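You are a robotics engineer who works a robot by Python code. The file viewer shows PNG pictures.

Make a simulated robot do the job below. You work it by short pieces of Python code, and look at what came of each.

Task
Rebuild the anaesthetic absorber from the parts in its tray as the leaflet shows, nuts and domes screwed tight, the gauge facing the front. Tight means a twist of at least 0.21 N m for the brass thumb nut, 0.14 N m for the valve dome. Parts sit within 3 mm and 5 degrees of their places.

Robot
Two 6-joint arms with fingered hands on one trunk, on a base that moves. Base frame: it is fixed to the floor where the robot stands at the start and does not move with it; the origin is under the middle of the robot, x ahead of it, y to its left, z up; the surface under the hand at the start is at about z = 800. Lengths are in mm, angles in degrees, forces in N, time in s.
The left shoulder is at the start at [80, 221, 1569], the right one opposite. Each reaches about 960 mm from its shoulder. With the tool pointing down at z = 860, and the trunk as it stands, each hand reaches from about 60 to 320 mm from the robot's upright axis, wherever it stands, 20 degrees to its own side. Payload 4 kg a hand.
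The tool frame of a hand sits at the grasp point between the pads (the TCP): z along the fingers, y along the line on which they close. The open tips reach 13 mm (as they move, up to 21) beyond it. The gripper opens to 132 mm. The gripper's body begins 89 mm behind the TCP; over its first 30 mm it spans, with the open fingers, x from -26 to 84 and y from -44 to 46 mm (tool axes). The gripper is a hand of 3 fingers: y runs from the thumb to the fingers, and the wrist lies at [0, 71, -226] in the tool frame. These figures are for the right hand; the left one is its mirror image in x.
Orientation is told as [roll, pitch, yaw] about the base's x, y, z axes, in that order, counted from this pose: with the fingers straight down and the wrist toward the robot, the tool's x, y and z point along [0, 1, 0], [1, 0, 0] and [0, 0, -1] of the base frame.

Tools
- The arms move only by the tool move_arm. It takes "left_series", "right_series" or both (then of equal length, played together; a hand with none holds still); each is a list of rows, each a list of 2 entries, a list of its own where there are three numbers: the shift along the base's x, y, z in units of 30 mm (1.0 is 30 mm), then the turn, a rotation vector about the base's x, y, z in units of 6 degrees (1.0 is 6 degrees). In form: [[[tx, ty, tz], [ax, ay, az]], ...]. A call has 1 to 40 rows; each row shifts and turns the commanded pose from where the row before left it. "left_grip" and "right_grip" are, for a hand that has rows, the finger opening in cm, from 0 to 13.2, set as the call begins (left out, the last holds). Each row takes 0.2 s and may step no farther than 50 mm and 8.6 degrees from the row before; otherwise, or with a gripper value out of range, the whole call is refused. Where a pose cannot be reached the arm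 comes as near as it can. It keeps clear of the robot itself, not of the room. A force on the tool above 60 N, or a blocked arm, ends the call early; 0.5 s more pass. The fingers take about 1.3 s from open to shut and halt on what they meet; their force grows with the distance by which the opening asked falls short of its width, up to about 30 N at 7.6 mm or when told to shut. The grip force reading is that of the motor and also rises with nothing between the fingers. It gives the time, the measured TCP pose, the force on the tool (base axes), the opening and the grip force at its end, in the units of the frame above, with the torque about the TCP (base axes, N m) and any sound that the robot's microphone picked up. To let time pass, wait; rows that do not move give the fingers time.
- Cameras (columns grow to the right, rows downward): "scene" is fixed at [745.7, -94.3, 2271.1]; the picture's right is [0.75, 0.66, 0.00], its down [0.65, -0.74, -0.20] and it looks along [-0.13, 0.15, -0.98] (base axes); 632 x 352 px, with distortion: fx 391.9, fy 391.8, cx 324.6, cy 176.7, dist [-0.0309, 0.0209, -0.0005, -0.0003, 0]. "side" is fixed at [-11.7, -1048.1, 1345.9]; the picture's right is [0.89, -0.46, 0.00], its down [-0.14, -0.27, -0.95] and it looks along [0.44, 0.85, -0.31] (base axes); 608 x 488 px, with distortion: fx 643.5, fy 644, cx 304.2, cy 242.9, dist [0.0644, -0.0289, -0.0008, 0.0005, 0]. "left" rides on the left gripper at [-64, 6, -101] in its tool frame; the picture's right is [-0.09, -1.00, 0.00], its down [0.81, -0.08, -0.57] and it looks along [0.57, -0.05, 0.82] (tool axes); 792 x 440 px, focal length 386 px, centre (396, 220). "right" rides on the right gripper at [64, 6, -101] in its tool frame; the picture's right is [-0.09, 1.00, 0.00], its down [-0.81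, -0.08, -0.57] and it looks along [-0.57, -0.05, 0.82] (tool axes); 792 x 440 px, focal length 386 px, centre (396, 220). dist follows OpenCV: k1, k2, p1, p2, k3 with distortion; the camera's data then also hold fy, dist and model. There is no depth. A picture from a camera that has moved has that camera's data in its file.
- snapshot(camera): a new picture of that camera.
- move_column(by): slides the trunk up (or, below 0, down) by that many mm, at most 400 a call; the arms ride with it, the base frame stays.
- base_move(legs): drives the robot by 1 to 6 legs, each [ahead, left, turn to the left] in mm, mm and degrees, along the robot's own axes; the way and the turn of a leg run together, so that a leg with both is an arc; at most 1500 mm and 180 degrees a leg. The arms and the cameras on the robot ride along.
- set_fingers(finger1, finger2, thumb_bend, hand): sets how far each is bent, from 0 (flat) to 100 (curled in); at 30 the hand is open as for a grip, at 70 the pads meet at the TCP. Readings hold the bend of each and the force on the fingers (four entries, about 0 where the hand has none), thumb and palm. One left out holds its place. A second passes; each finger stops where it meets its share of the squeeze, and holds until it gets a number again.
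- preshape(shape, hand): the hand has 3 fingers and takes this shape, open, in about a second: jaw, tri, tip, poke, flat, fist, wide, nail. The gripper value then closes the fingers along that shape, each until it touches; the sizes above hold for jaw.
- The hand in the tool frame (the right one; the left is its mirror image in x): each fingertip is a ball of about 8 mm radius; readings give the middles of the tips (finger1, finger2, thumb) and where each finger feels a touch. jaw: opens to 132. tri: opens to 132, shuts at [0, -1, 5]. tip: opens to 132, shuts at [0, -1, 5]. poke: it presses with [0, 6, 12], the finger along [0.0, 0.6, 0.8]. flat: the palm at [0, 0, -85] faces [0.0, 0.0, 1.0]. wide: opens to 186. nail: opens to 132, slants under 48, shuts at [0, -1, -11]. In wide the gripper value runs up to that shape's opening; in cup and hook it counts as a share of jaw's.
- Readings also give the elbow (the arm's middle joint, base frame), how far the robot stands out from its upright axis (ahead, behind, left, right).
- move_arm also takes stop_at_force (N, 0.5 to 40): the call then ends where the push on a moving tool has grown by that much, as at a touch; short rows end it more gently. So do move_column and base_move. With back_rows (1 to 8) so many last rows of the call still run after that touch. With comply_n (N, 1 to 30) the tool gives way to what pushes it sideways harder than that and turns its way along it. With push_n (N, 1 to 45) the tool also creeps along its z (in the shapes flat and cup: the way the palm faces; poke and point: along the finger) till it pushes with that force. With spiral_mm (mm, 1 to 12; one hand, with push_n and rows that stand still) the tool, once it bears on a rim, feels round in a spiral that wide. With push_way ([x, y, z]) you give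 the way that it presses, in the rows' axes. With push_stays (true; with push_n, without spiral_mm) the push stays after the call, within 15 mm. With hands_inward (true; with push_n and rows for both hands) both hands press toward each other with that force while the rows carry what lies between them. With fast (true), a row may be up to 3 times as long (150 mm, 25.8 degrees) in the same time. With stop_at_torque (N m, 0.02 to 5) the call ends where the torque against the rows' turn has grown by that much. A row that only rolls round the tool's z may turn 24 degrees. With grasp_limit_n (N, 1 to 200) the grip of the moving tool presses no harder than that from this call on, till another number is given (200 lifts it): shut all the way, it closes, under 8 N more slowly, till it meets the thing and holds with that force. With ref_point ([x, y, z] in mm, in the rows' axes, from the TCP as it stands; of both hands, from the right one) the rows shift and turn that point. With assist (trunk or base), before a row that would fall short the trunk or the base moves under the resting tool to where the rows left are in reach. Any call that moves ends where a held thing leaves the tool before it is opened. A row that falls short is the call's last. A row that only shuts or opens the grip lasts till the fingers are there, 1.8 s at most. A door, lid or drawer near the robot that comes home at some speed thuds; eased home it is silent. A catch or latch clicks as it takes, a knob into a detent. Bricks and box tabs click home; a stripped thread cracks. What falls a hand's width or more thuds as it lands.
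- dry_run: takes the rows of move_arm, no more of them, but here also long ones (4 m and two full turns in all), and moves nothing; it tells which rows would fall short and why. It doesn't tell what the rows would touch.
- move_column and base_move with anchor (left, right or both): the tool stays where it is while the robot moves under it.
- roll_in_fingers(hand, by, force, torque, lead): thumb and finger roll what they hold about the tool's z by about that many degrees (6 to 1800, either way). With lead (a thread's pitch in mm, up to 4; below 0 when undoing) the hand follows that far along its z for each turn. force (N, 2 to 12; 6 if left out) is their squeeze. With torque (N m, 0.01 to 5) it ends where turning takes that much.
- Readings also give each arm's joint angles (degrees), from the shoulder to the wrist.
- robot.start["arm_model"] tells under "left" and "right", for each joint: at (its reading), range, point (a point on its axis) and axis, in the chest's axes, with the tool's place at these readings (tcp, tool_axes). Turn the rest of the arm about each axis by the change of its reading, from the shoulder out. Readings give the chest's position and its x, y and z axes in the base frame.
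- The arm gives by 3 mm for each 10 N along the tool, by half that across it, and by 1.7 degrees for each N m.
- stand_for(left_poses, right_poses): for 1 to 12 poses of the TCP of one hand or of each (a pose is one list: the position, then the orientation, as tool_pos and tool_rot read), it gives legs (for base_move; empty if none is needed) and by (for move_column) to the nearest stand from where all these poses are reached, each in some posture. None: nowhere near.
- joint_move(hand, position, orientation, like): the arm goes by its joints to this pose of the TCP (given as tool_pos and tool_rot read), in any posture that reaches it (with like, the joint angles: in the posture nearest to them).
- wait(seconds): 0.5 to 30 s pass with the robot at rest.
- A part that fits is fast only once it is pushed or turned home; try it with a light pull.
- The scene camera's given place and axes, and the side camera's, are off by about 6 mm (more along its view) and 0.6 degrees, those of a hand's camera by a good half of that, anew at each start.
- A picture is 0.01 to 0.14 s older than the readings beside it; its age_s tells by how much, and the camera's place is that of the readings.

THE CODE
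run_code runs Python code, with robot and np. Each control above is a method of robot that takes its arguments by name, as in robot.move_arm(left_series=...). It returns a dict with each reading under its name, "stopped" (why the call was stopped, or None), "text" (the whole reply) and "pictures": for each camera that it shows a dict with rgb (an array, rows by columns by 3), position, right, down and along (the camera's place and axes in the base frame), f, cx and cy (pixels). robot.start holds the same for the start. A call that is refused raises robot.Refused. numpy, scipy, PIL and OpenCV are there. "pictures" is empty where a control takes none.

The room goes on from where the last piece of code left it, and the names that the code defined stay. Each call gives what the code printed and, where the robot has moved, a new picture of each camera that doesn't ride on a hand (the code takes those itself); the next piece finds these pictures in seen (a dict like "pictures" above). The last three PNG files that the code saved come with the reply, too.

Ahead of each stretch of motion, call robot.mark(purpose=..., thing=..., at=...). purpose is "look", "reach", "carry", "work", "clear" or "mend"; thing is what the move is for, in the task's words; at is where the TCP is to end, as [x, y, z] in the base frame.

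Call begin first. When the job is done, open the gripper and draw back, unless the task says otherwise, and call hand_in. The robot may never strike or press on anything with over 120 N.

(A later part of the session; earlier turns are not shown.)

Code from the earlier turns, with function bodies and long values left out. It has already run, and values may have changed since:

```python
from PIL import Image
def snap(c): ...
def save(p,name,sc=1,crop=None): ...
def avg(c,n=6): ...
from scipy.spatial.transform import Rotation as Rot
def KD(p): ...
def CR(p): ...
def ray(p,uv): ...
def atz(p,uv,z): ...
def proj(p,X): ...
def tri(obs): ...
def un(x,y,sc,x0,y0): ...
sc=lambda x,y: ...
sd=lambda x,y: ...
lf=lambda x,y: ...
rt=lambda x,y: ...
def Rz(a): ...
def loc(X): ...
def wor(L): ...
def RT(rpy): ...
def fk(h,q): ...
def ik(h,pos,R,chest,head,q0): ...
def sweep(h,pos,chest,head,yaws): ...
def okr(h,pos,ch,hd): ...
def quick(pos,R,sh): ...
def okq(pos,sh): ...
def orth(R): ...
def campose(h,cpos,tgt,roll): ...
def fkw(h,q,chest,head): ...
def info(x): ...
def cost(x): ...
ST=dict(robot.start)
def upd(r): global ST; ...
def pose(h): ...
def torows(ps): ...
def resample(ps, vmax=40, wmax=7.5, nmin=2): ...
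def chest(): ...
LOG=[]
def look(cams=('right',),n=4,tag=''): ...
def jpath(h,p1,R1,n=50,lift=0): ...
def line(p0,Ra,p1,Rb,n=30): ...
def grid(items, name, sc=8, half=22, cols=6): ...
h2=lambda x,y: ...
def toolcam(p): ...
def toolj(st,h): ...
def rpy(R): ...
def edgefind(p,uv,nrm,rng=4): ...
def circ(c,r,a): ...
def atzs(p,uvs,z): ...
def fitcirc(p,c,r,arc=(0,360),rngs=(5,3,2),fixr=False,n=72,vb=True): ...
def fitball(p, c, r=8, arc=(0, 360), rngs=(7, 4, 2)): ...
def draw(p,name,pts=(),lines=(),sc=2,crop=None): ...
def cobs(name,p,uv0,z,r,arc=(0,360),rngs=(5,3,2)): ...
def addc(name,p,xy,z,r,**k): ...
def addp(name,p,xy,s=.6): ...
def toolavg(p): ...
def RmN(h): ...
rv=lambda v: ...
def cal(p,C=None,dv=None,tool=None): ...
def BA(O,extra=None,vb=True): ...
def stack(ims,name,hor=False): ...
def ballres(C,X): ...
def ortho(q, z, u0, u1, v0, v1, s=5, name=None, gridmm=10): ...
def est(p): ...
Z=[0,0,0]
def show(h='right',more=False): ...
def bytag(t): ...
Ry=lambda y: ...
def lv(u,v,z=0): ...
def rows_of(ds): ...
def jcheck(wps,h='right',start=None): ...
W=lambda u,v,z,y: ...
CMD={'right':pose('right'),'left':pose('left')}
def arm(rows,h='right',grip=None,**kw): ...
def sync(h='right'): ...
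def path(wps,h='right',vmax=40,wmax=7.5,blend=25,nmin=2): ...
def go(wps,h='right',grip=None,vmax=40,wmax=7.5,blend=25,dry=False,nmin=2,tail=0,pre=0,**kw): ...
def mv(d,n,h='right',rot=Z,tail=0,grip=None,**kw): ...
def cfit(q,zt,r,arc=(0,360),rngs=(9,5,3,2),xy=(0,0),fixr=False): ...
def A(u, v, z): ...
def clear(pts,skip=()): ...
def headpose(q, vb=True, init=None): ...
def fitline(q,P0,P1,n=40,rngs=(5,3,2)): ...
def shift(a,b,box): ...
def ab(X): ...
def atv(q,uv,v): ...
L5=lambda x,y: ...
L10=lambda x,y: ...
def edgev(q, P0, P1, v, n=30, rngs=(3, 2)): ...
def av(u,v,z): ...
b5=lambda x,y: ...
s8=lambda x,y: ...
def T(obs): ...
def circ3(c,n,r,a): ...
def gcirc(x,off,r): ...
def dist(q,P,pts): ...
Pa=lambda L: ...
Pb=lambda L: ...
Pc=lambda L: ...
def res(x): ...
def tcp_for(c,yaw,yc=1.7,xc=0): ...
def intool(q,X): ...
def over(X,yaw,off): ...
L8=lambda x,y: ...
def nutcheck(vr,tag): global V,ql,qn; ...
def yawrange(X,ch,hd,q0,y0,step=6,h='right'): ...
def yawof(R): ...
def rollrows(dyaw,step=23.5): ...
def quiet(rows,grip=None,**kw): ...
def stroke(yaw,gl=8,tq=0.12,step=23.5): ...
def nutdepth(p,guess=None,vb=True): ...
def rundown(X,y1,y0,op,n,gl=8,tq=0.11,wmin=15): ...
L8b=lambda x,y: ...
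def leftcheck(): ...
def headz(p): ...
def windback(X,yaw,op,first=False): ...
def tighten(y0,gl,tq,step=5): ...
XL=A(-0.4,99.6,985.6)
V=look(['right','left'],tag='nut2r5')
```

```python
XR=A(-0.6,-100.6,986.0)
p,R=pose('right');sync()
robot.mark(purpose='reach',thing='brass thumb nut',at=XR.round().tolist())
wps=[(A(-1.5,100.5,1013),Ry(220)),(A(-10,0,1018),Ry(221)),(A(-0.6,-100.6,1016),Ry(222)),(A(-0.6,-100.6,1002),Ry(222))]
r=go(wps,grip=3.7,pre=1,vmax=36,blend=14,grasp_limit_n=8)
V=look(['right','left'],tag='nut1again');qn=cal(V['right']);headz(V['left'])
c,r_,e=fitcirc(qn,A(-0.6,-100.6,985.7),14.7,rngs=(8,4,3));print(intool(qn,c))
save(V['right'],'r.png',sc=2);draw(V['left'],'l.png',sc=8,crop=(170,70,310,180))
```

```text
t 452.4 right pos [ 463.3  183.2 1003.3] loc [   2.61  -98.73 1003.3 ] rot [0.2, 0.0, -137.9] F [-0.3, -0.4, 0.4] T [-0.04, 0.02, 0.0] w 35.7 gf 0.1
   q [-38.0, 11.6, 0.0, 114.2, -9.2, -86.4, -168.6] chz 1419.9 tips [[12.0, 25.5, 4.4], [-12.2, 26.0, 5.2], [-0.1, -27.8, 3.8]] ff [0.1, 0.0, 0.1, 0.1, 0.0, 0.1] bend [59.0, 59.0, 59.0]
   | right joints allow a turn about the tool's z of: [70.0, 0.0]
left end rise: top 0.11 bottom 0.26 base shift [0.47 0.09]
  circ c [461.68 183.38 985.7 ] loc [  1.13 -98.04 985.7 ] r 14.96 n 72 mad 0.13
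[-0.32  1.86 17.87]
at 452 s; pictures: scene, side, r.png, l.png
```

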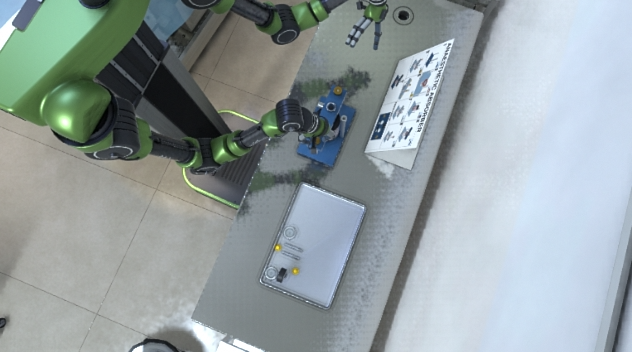

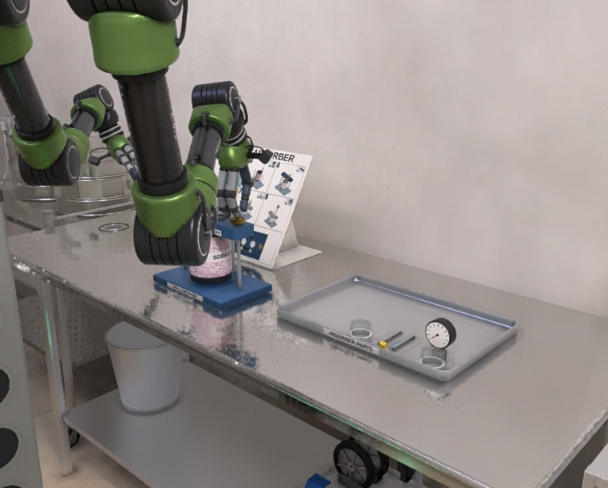

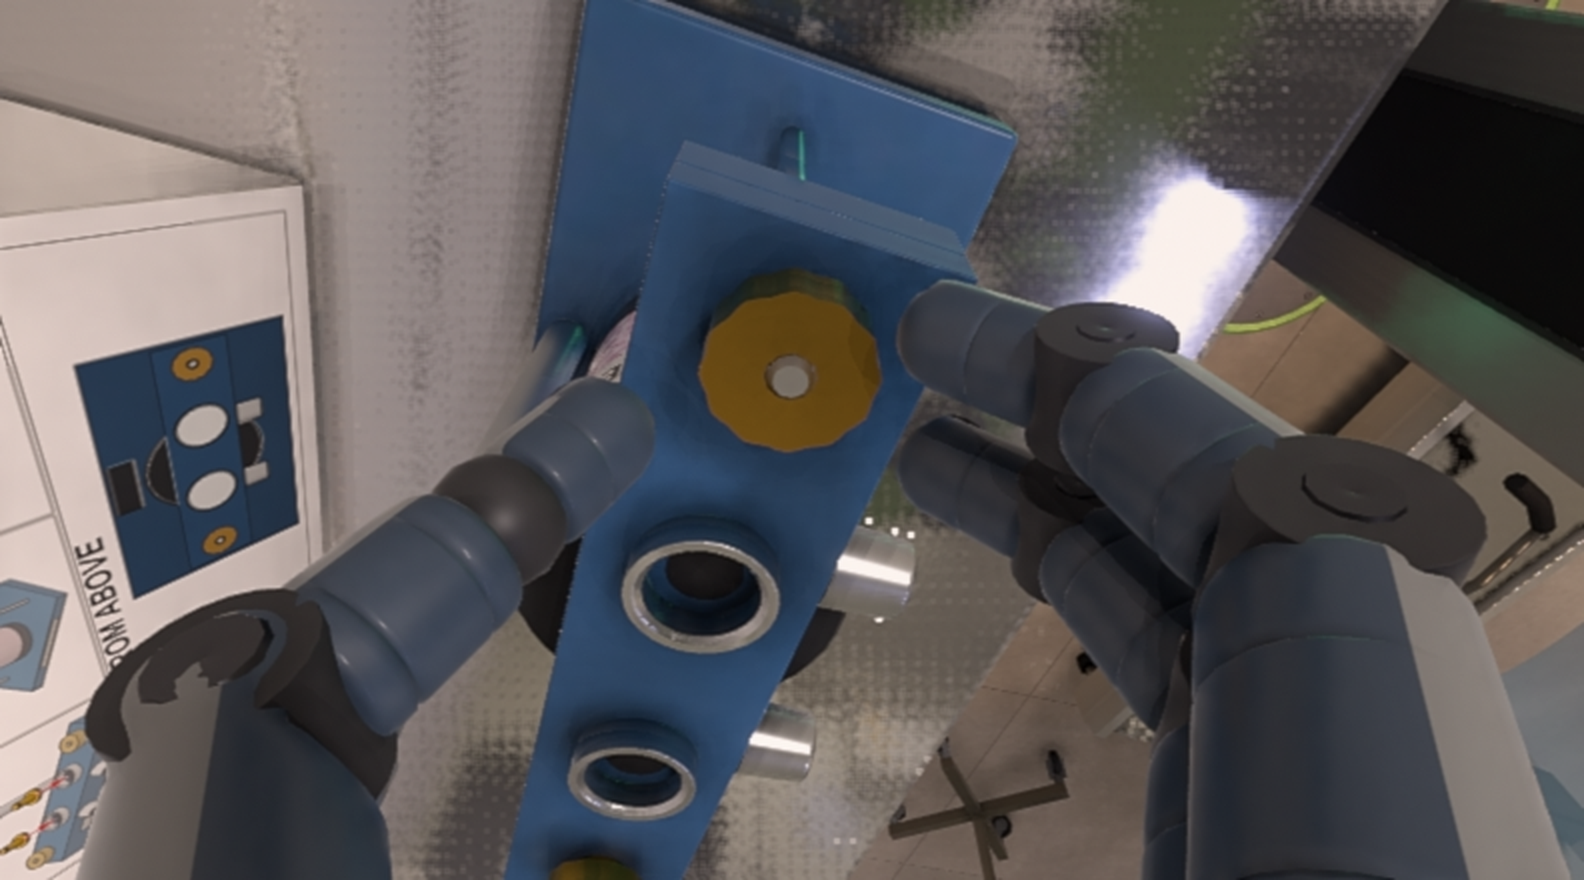

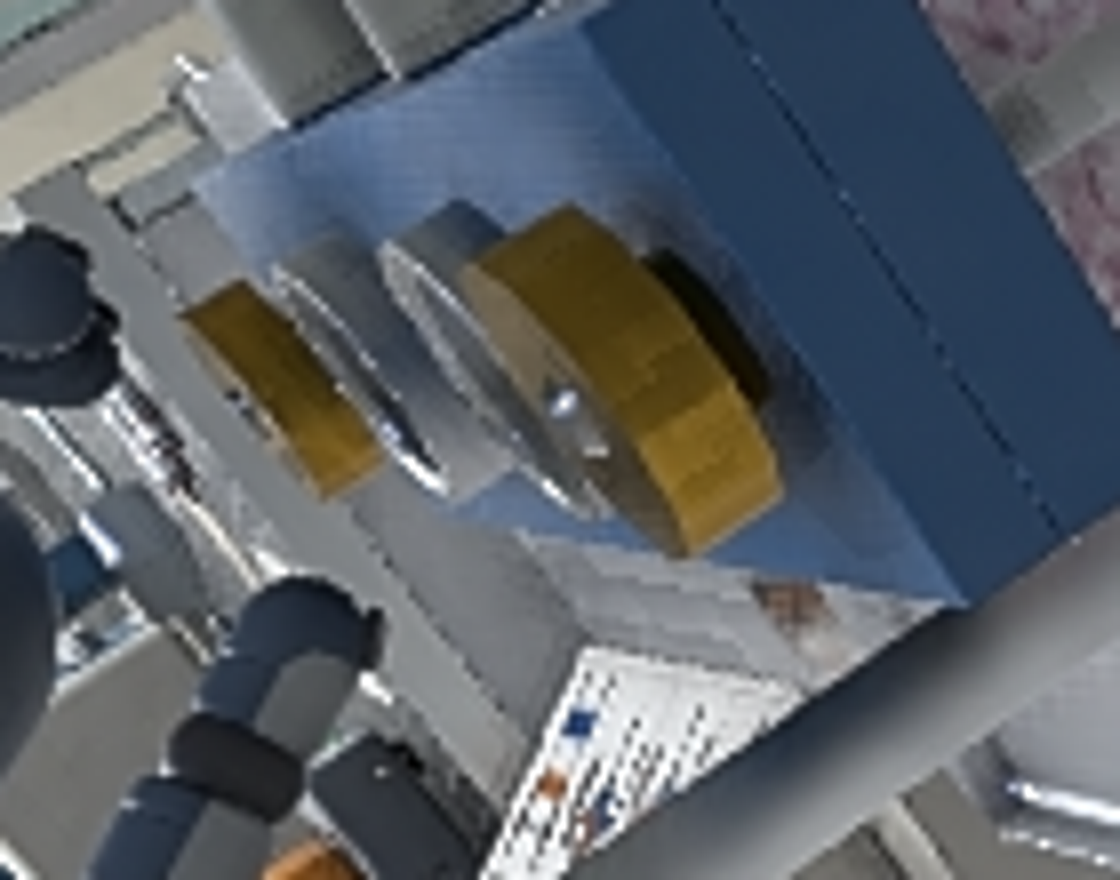

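```python
p,R=pose('right');sync()
d=R[:,1]*0.8+R[:,0]*(-0.3);d[2]=-17.2
r=mv(d,3)
robot.mark(purpose='work',thing='brass thumb nut',at=XR.round().tolist())
r=tighten(151.5,20,0.28,8)
V=look(['right','left'],tag='nut1t1');headz(V['left']);save(V['right'],'r.png',sc=2)
```

```text
t 453.4 right pos [461.5 181.5 987.5] loc [  0.36 -99.77 987.5 ] rot [0.2, 0.0, -137.9] F [0.2, 0.1, -0.4] T [-0.02, -0.01, -0.03] w 35.7 gf 0.1
   q [-38.1, 10.0, 0.0, 112.9, -9.3, -83.6, -168.1] chz 1419.9 tips [[12.0, 25.5, 4.4], [-12.2, 26.0, 5.2], [-0.1, -27.8, 3.8]] ff [0.1, 0.0, 0.0, 0.0, 0.1, 0.0] bend [59.0, 59.0, 59.0]
   | right joints allow a turn about the tool's z of: [70.0, 0.0]
t 457.2 [  -0.7 -103.6  985. ] yaw 183.8 [0.2 0.3] F [2.3, -1.6, 0.0] T [0.01, 0.03, 0.17] w 21.7 gf 20.3 stopped in row 8 (right hand): the torque grew by the amount asked; the commanded pose is now the measured one []
   ff [13.5, 12.5, 0.0, 0.0, 19.4, 0.1] [[8.0, 10.6, 3.8], [-8.2, 14.9, 5.8], [-0.7, -13.1, 3.0]]
left end rise: top 0.04 bottom 0.17 base shift [0.17 0.1 ]
at 457 s; pictures: scene, side, r.png
```

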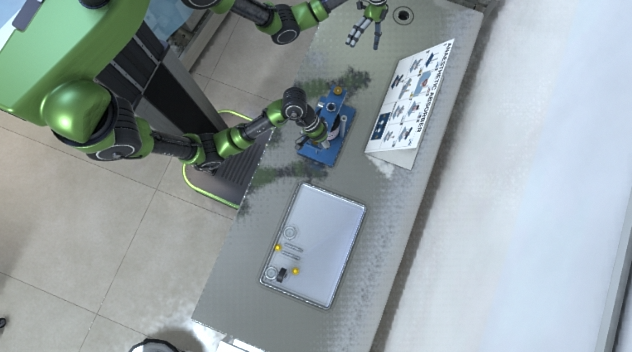

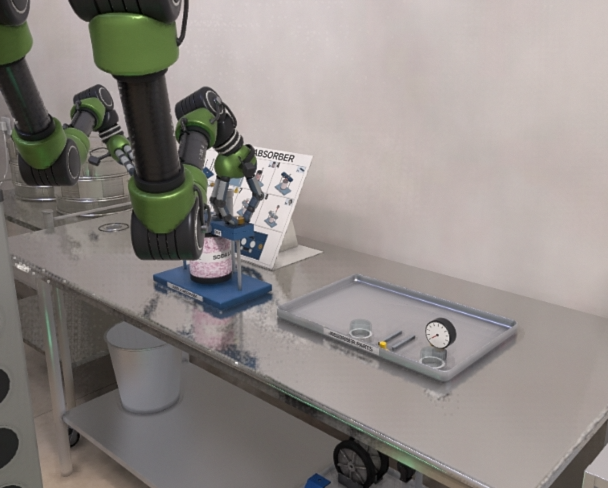

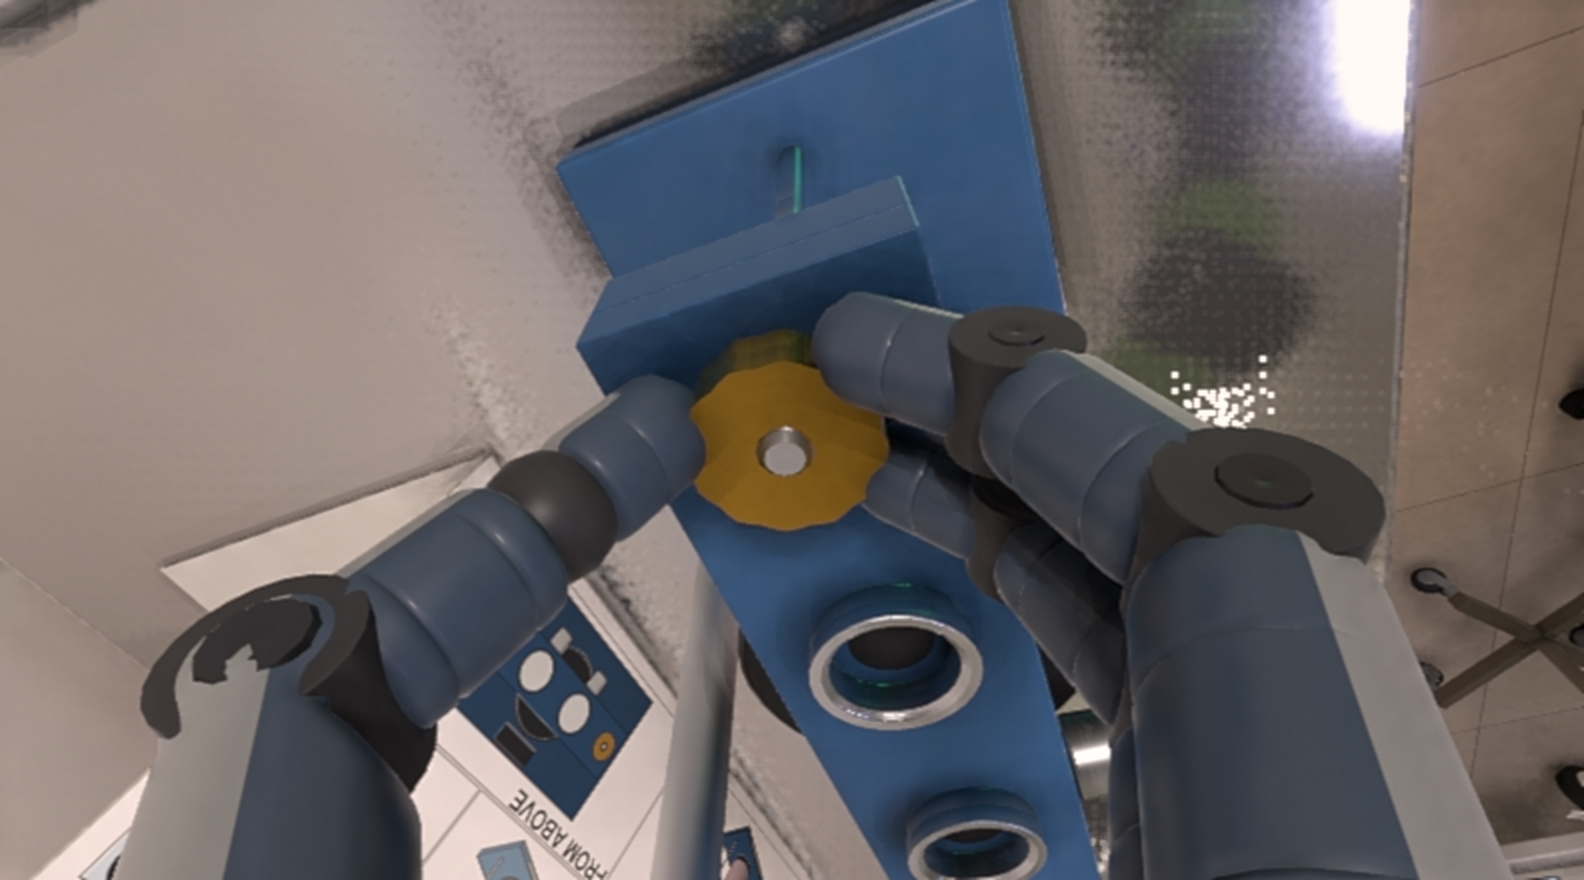

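```python
def nutangle(p,c0,z=985.7,r0=14.6,N=12):
    q=cal(p);c,r_,e=fitcirc(q,c0,r0,rngs=(6,4,3),n=240,vb=False);Q=atzs(q,e,z)[:,:2]-c[:2];rr=np.linalg.norm(Q,axis=1);an=np.arctan2(Q[:,1],Q[:,0]);m=abs(rr-r_)<1
    s=((rr-rr[m].mean())*np.exp(1j*N*an))[m].sum();return np.degrees(np.angle(s))/N,abs(s)/m.sum()
a0=nutangle(V['right'],A(-0.6,-100.6,985.7))
r=quiet(rollrows(-7,3.5)+[[Z,Z]]*2);print(ST.get('right_mean force'))
V=look(['right'],tag='nut1t2');print(a0,nutangle(V['right'],A(-0.6,-100.6,985.7)),nutangle(bytag('nut1again')['right'],A(-0.6,-100.6,985.7)))
```

```text
t 458.2 [  -0.9 -103.9  984.8] yaw 177.2 [0.1 0.5] F [0.4, -3.1, 0.2] T [0.0, 0.02, 0.32] w 21.8 gf 20.0  []
[0.9, -3.26, -0.08]
(np.float64(-0.8973010450628119), np.float64(0.12555576610841168)) (np.float64(-2.7248003931788514), np.float64(0.1409307701637896)) (np.float64(4.458855368191162), np.float64(0.14066263851151428))
at 458 s; pictures: scene, side
```

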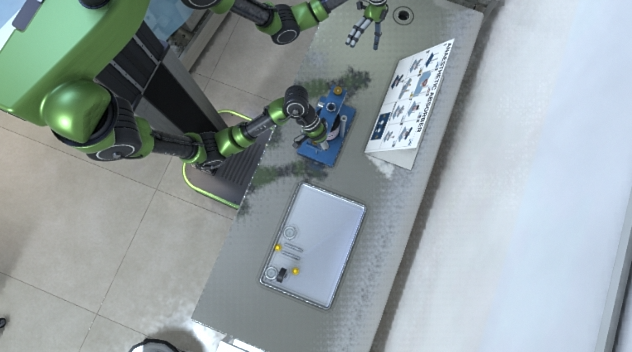

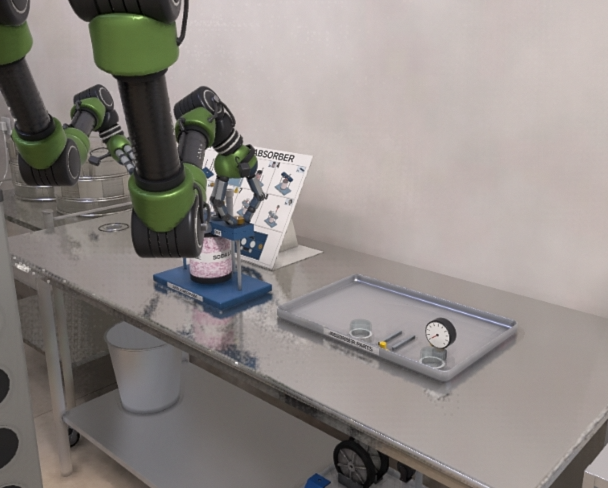

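```python
p=bytag('nut2r4')['right'];q=cal(p)
draw(p,'a.png',sc=8,crop=(85,25,255,180))
p2=bytag('headrel')['right'];draw(p2,'b.png',sc=7,crop=(120,20,320,210))
c,r_,e=fitcirc(q,A(-0.5,38,980),17.5,rngs=(6,4,2));print(ab(c))
c,r_,e=fitcirc(q,c,14.2,rngs=(4,3,2));print(ab(c))
ql=cal(bytag('nut1r2')['left'])
for n,xy in [('seatL top f',(535,318)),('seatL top b',(735,590)),('seatL base f',(615,268)),('seatL base b',(817,548))]: print(n,atv(ql,L8(*xy),38).round(1))
```

```text
circ c [416.8  312.35 980.  ] loc [ -0.51  38.5  980.  ] r 16.84 n 72 mad 0.00
[ -0.53  36.2  980.  ]
  circ c [416.71 312.24 980.  ] loc [ -0.63  38.42 980.  ] r 14.49 n 65 mad 0.07
[ -0.64  36.13 980.  ]
seatL top f [-18.7  38.  979.6]
seatL top b [ 13.4  38.  979.9]
seatL base f [-18.7  38.  970. ]
seatL base b [ 14.5  38.  970.1]
at 458 s; pictures: a.png, b.png
```

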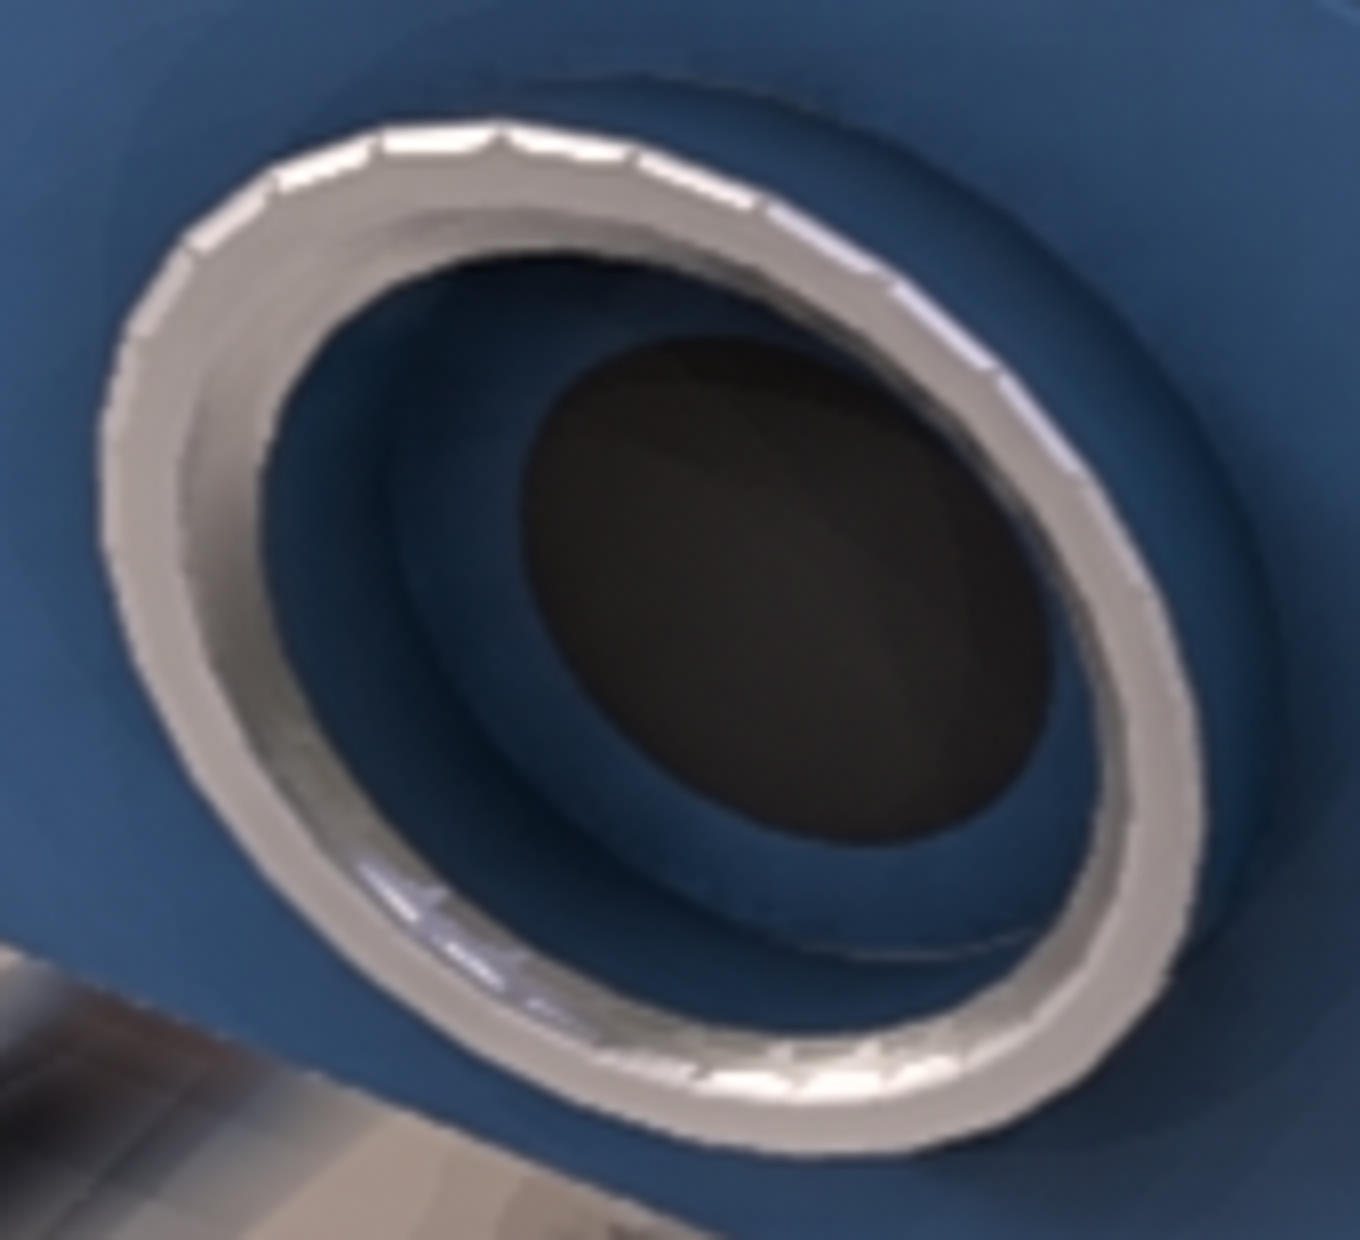

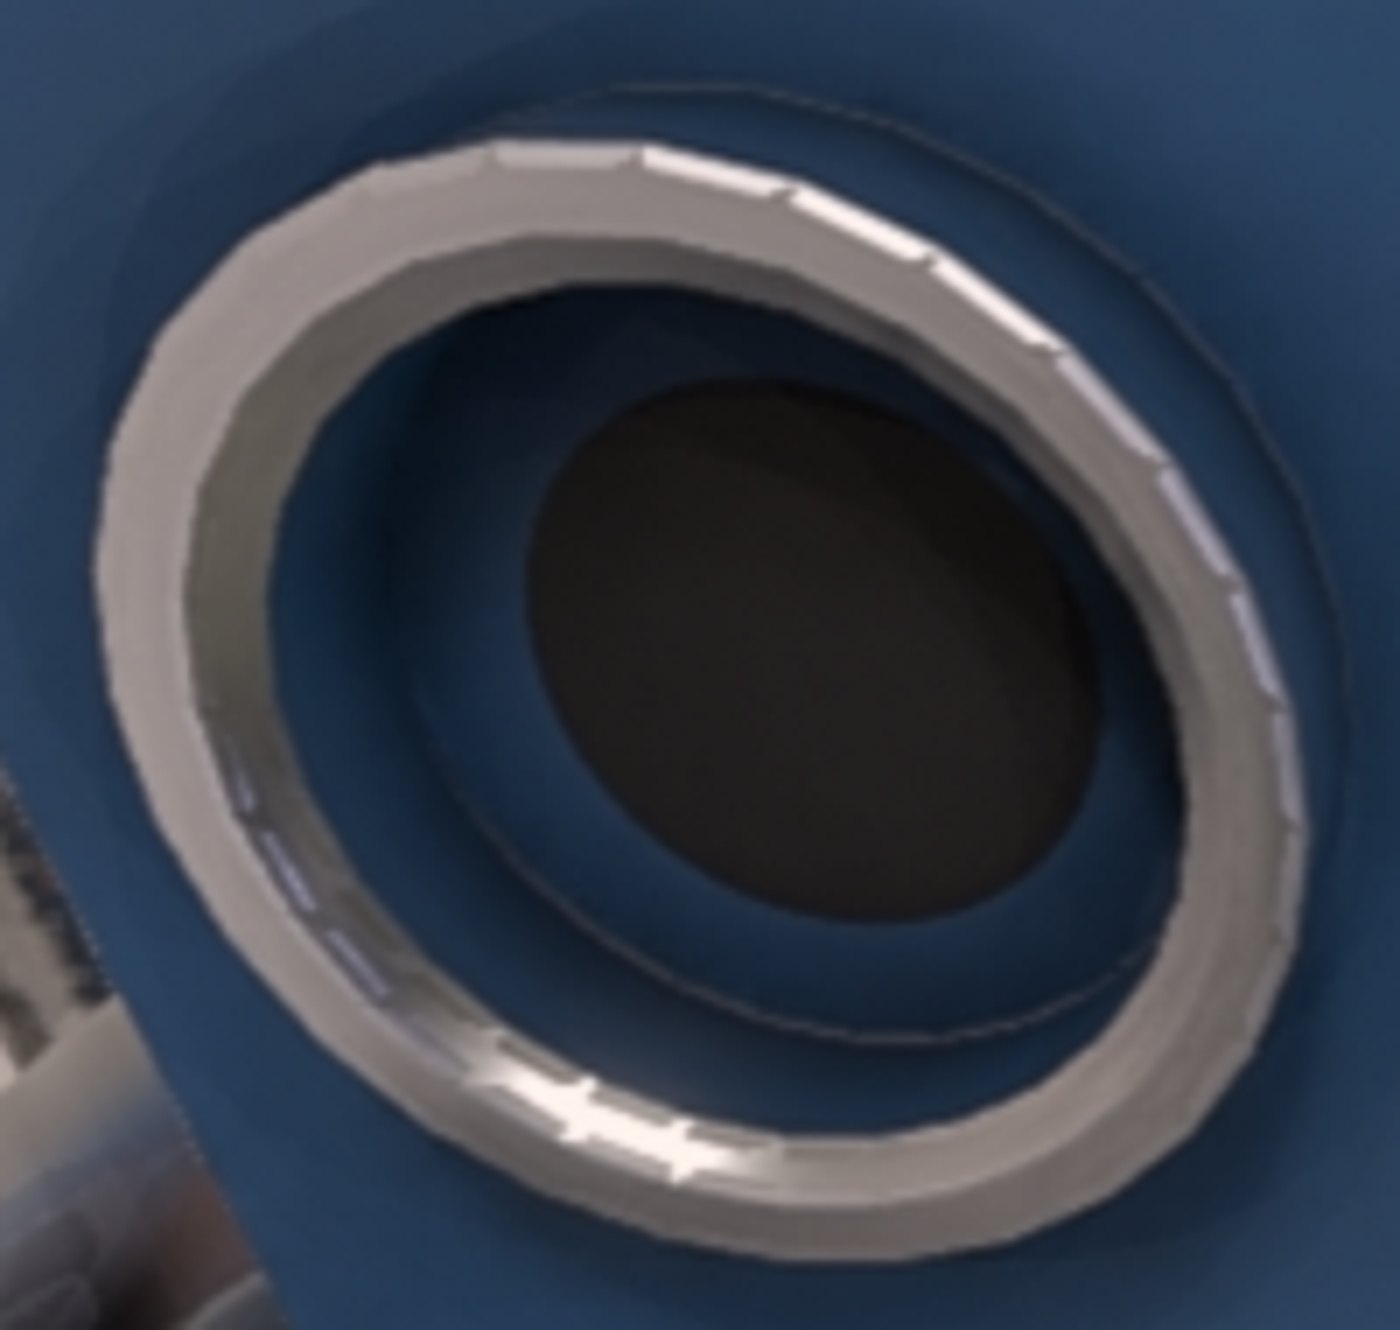

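```python
for tg in ('nut2r4','nut2r2','nut2r1','nut1t1','nut1again','nut1on','nut1over','nut2on'):
    q=cal(bytag(tg)['right'])
    for v in (37,-37):
        uv=proj(q,A(0,v,980.5))[0]
        if 60<uv[0]<700 and 50<uv[1]<400:
            c,r_,e=fitcirc(q,A(-.5,v,980.5),16.9,rngs=(6,3,2),vb=False)
            c2,r2,e=fitcirc(q,A(-.5,v,970.5),9,rngs=(6,3,2),vb=False);print(tg,v,'rim',ab(c).round(1),round(r_,2),'dark',ab(c2).round(1),round(r2,2))
q=cal(bytag('overnut1')['right'])
a=ortho(q,822,-25,40,-520,-400,10);b=ortho(cal(LOG[2]['right']),822,-25,40,-520,-400,10)
im=Image.new('RGB',(1200,1300));im.paste(a,(0,0));im.paste(b,(0,650));im.save('a.png')
for qq in (q,cal(LOG[2]['right'])):
    fitcirc(qq,wor([8,-485,824]),5.8,rngs=(3,2));fitcirc(qq,wor([10,-485,806]),12,rngs=(4,2))
```

```text
nut2r4 37 rim [ -0.8  36.4 980.5] 16.75 dark [ -0.6  36.2 970.5] 9.37
nut2r2 37 rim [ -1.   36.7 980.5] 16.14 dark [ -1.4  35.7 970.5] 9.4
nut2r1 37 rim [ -0.6  35.4 980.5] 17.09 dark [ -0.5  35.2 970.5] 9.48
nut1t1 -37 rim [ -0.7 -39.  980.5] 17.03 dark [ -0.3 -37.1 970.5] 8.7
nut1again 37 rim [ -0.6  34.5 980.5] 15.51 dark [ -0.2  38.  970.5] 6.54
nut1again -37 rim [  0.4 -39.4 980.5] 16.88 dark [  0.2 -38.5 970.5] 9.05
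nut1on -37 rim [ -1.8 -39.9 980.5] 16.9 dark [ -1.6 -38.2 970.5] 8.78
nut1over 37 rim [  0.2  35.9 980.5] 15.76 dark [ -1.3  39.7 970.5] 7.22
nut1over -37 rim [ -1.1 -38.  980.5] 17.0 dark [ -0.9 -36.7 970.5] 8.83
  circ c [ 590.76 -180.53  824.  ] loc [   8.06 -484.11  824.  ] r 5.83 n 72 mad 0.09
  circ c [ 590.73 -179.96  806.  ] loc [   8.22 -483.56  806.  ] r 12.54 n 61 mad 0.12
  circ c [ 589.59 -182.21  824.  ] loc [   6.42 -485.33  824.  ] r 5.48 n 69 mad 0.18
  circ c [ 590.32 -181.72  806.  ] loc [   7.27 -485.1   806.  ] r 12.58 n 57 mad 0.22
at 458 s; pictures: a.png
```

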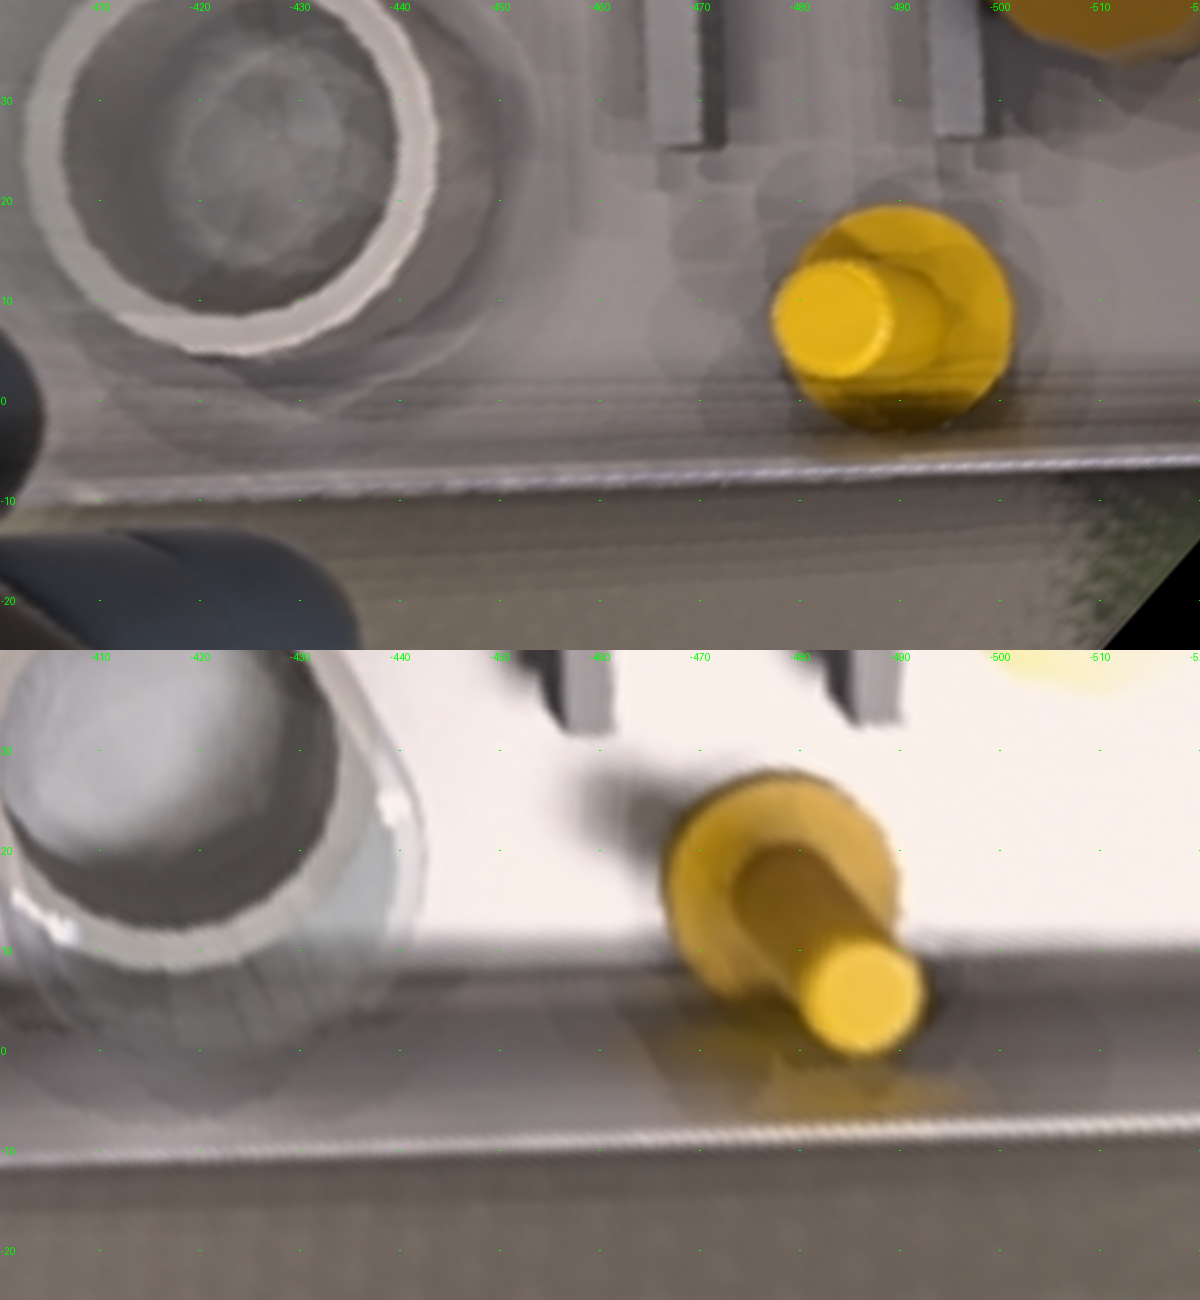

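```python
ch,hd=chest();qt=[13,2,0,94,-15,-59,-157];qa_=ST['right_joint angles']
for dz in (0,60,100,130,160):
    c2=ch+[0,0,dz]
    print(dz,'tray',[yawrange(wor(np.array(X,float)),c2,hd,qt,150,step=5) for X in [(8,-484,828),(102,-538,828),(25,-420,828),(20,-580,828),(65,-566,858),(65,-566,900)]])
    print('    abs',[yawrange(A(0,v,z),c2,hd,qa_,190,step=5) for v,z in [(-38,997),(37,997),(37,1020),(100,986)]],[yawrange(A(62,0,z),c2,hd,qa_,198,step=5) for z in (1050,1075)])
```

```text
0 tray [[70, 175], [45, 175], [80, 185], [55, 165], [60, 170], [70, 165]]
    abs [[150, 230], [150, 235], [155, 235], [135, 240]] [[148, 228], [153, 228]]
60 tray [[50, 175], [35, 175], [55, 185], [20, 165], [30, 170], [55, 170]]
    abs [[140, 230], [135, 235], [140, 235], [120, 240]] [[138, 228], [143, 228]]
100 tray [[-170, 175], [75, 175], [-160, 185], [-180, 165], [-175, 170], [35, 170]]
    abs [[130, 230], [120, 235], [130, 235], [140, 240]] [[123, 228], [133, 228]]
130 tray [[-170, 175], [95, 175], [-160, 185], [25, 165], [40, 170], [-175, 170]]
    abs [[120, 230], [80, 235], [115, 235], [150, 240]] [[113, 228], [123, 228]]
160 tray [[-170, 180], [120, 175], [-160, 185], [60, 165], [70, 170], [25, 170]]
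    abs [[110, 230], [110, 235], [90, 235], [165, 240]] [[93, 228], [108, 228]]
at 458 s; pictures: none, as the robot has not moved
```

```python
for tg in ('nut1held2','nut1down2','nut1moved'):
    q=cal(bytag(tg)['right']);fitcirc(q,wor([101.8,-537.9,825.5]),5.8,rngs=(8,4,2));fitcirc(q,wor([101.8,-537.9,806.5]),12.4,rngs=(8,4,2))
D2=np.array([101.8,-537.9]);yw=138;t=tcp_for(D2,yw,3.4)
p,R=pose('right');sync()
robot.mark(purpose='clear',thing='brass thumb nut',at=(p+[0,0,30]).round().tolist())
r=arm([[Z,Z]]+rows_of([[0,0,10],[0,0,18]]),grip=3.4,grasp_limit_n=6)
robot.mark(purpose='reach',thing='yellow valve disc',at=wor([*t,826]).round().tolist())
wps=[W(35,-220,1005,168),W(108,-490,915,141),W(*t,880,yw),W(*t,846,yw)]
jcheck(wps)
r=go(wps,grip=1.7,vmax=42,wmax=8)
V=look(['right'],tag='disc2near');qn=cal(V['right'])
c,r_,e=fitcirc(qn,wor([*D2,825.5]),5.8,rngs=(8,4,2));print(intool(qn,c))
save(V['right'],'r.png',sc=2)
```

```text
circ c [ 696.2  -201.57  825.5 ] loc [ 101.38 -537.51  825.5 ] r 5.72 n 68 mad 0.08
  circ c [ 696.33 -201.18  806.5 ] loc [ 101.63 -537.19  806.5 ] r 12.72 n 65 mad 0.07
  circ c [ 696.35 -201.06  825.5 ] loc [ 101.69 -537.08  825.5 ] r 5.69 n 62 mad 0.09
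  circ c [ 696.44 -200.61  806.5 ] loc [ 101.91 -536.68  806.5 ] r 12.63 n 72 mad 0.05
  circ c [ 696.76 -200.96  825.5 ] loc [ 102.11 -537.11  825.5 ] r 5.63 n 66 mad 0.10
  circ c [ 697.   -200.37  806.5 ] loc [ 102.52 -536.63  806.5 ] r 12.63 n 65 mad 0.07
t 460.2 right pos [ 460.9  180.3 1013.2] loc [  -0.59 -100.72 1013.2 ] rot [0.1, 0.5, 176.6] F [0.5, 0.9, 0.3] T [0.01, -0.04, 0.0] w 34.4 gf 0.1
   q [-43.8, 16.2, 0.0, 109.1, -37.3, -102.6, -130.4] chz 1419.9 tips [[12.0, 25.5, 5.2], [-11.9, 25.7, 6.3], [-0.2, -26.5, 4.3]] ff [0.0, 0.1, 0.0, 0.0, 0.1, 0.0] bend [60.0, 60.0, 59.0]
   | right joints allow a turn about the tool's z of: [20.0, -40.0]
[  35. -220. 1005.] [  0.   0. 168.] q [ -28.   12.    0.  114.  -34. -100. -136.] err 0.0 maxj6 102 elbow [-291. -324. 1062.] wrist [ -26. -184. 1231.]
[ 108. -490.  915.] [  0.   0. 141.] q [   6.   14.    0.   94.  -30.  -82. -132.] err 0.0 maxj6 97 elbow [-264. -392. 1067.] wrist [  70. -430. 1141.]
[ 103. -541.  880.] [  0.   0. 138.] q [  12.   15.    0.   88.  -30.  -75. -131.] err 0.0 maxj6 81 elbow [-265. -405. 1067.] wrist [  69. -479. 1106.]
[ 103. -541.  846.] [  0.   0. 138.] q [  12.   14.    0.   83.  -30.  -71. -129.] err 0.0 maxj6 75 elbow [-267. -405. 1067.] wrist [  69. -479. 1072.]
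t 463.6 right pos [ 698.8 -204.4  846.4] loc [ 102.95 -541.02  846.4 ] rot [-0.2, 0.1, 137.5] F [-0.5, -1.0, 0.9] T [-0.01, 0.02, 0.01] w 15.9 gf 0.1
   q [12.1, 13.5, 0.0, 84.0, -30.6, -71.0, -128.0] chz 1421.7 tips [[11.9, 15.5, 5.5], [-11.3, 15.6, 6.1], [-0.2, -16.9, 4.4]] ff [0.0, 0.0, 0.0, 0.0, 0.1, 0.0] bend [65.0, 65.0, 65.0]
   | right joints allow a turn about the tool's z of: [80.0, -30.0]
  circ c [ 695.32 -201.74  825.5 ] loc [ 100.5 -537.4  825.5] r 5.20 n 68 mad 0.13
[ 0.24  3.96 20.46]
at 464 s; pictures: scene, side, r.png
```

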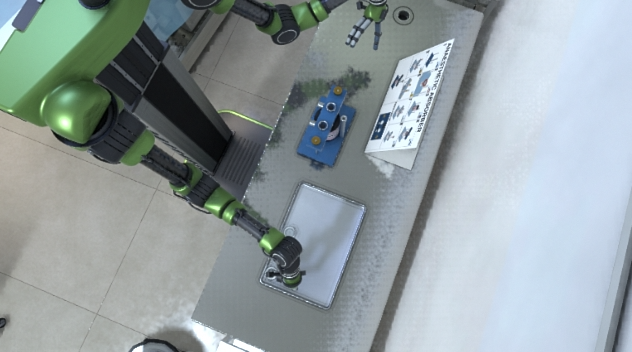

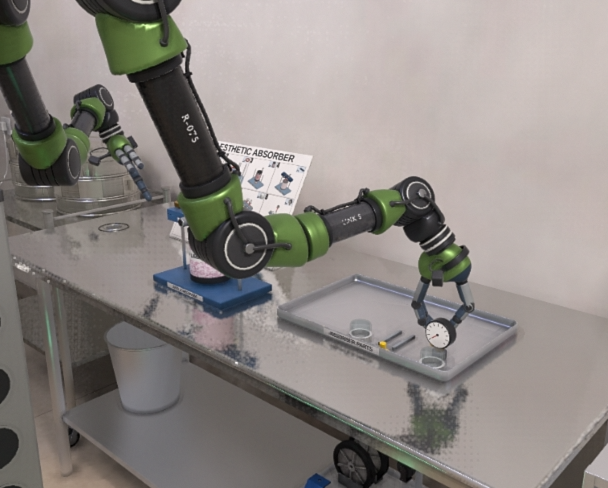

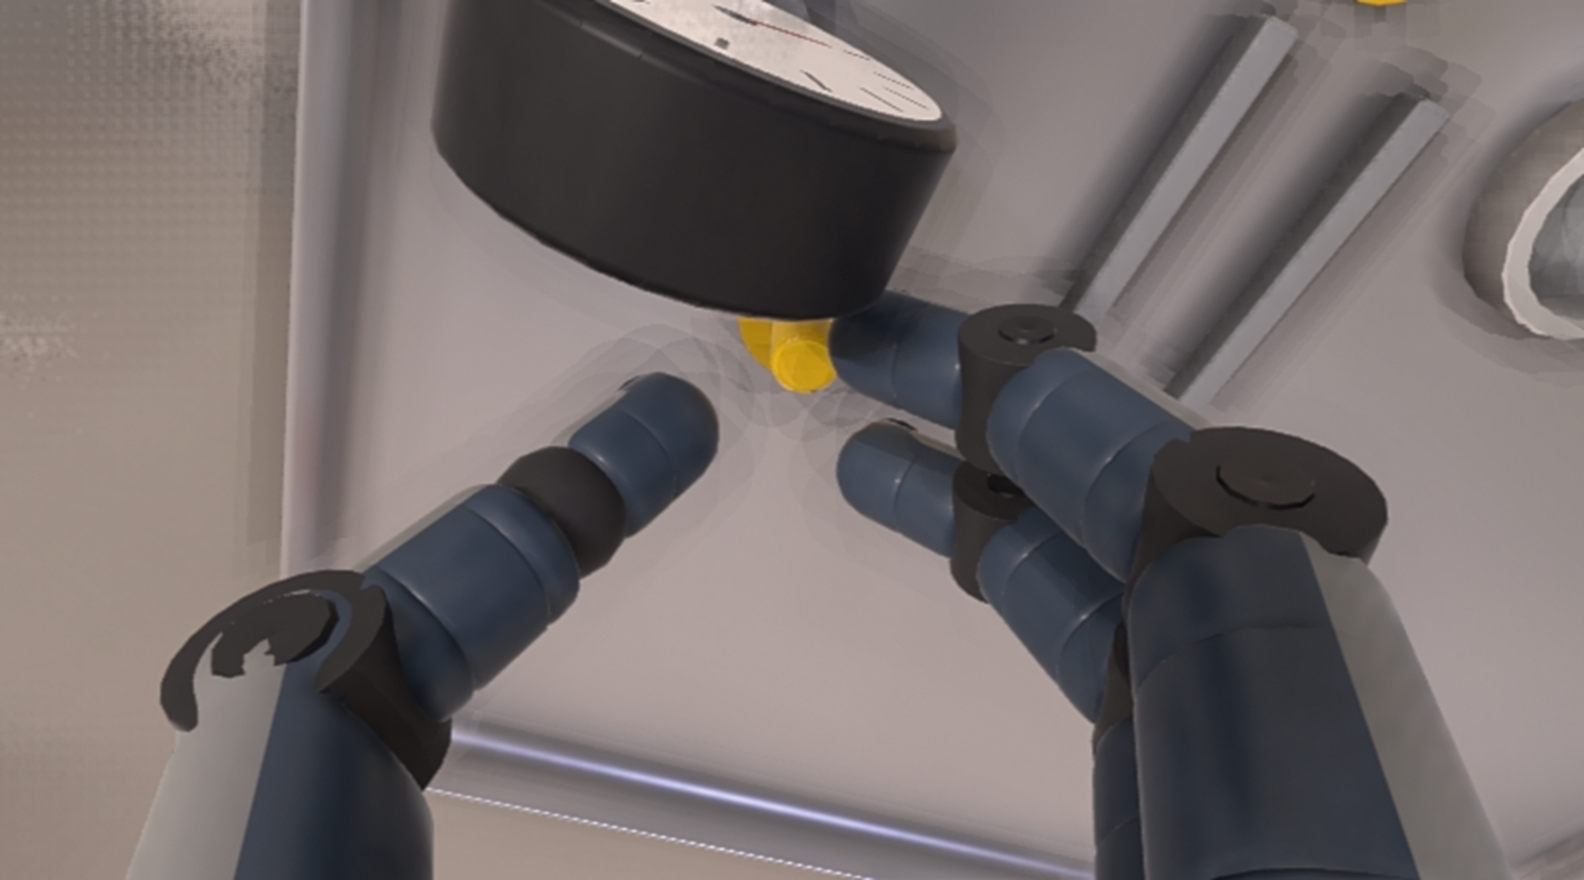

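```python
p,R=pose('right');sync()
d=R[:,1]*0.3+R[:,0]*0.2;d[2]=-19.8
r=mv(d,4,stop_at_force=2.5)
V=look(['right'],tag='disc2down');qn=cal(V['right'])
c,r_,e=fitcirc(qn,wor([*D2,825.3]),5.6,rngs=(6,3,2));o=intool(qn,c);print(o)
if not r['stopped'] and abs(o[0])<2 and abs(o[1]-3.4)<2.5 and o[2]<2.5:
    r=arm([[Z,Z]]*3,grip=0,grasp_limit_n=5)
    V=look(['right'],tag='disc2grip');qg=V['right'];qn=cal(qg)
    c,r_,e=fitcirc(qn,wor([*D2,825.3]),5.6,rngs=(6,3,2));DT=intool(qn,c);print(DT)
save(V['right'],'r.png',sc=2)
```

```text
t 464.9 right pos [ 700.  -204.3  824.7] loc [ 104.12 -541.31  824.7 ] rot [-0.2, 0.1, 137.5] F [-0.4, -0.6, 0.4] T [0.03, 0.03, 0.02] w 15.9 gf 0.0
   q [12.1, 13.5, 0.0, 80.5, -31.2, -68.0, -126.1] chz 1421.7 tips [[11.9, 15.5, 5.5], [-11.3, 15.6, 6.1], [-0.2, -16.9, 4.4]] ff [0.0, 0.0, 0.0, 0.0, 0.0, 0.0] bend [65.0, 65.0, 65.0]
   | right joints allow a turn about the tool's z of: [90.0, -30.0]
  circ c [ 695.73 -201.67  825.3 ] loc [ 100.91 -537.47  825.3 ] r 4.96 n 32 mad 0.06
[-0.09  4.26  0.13]
t 466.2 right pos [ 699.9 -204.5  824.5] loc [ 103.96 -541.47  824.5 ] rot [-0.2, 0.1, 137.5] F [-0.2, 0.2, 0.6] T [0.02, -0.01, 0.0] w 1.1 gf 4.9
   q [12.1, 13.5, 0.0, 80.5, -31.3, -68.0, -126.1] chz 1421.7 tips [[11.8, 7.5, 4.6], [-11.4, 7.0, 5.3], [0.8, -9.1, 4.3]] ff [3.3, 2.9, 0.0, 0.0, 5.0, 0.1] bend [70.0, 70.0, 69.0]
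   | right_mean force: [0.19, -0.09, 0.16]
   | right_touch: [[6.1, 4.7, 4.9], [-6.0, 5.8, 5.3], [0.5, -1.5, 4.7]]
   | right joints allow a turn about the tool's z of: [90.0, -30.0]
  circ c [ 695.96 -202.72  825.3 ] loc [ 100.79 -538.54  825.3 ] r 5.59 n 21 mad 0.05
[ 0.33  3.41 -0.08]
at 466 s; pictures: scene, side, r.png
```

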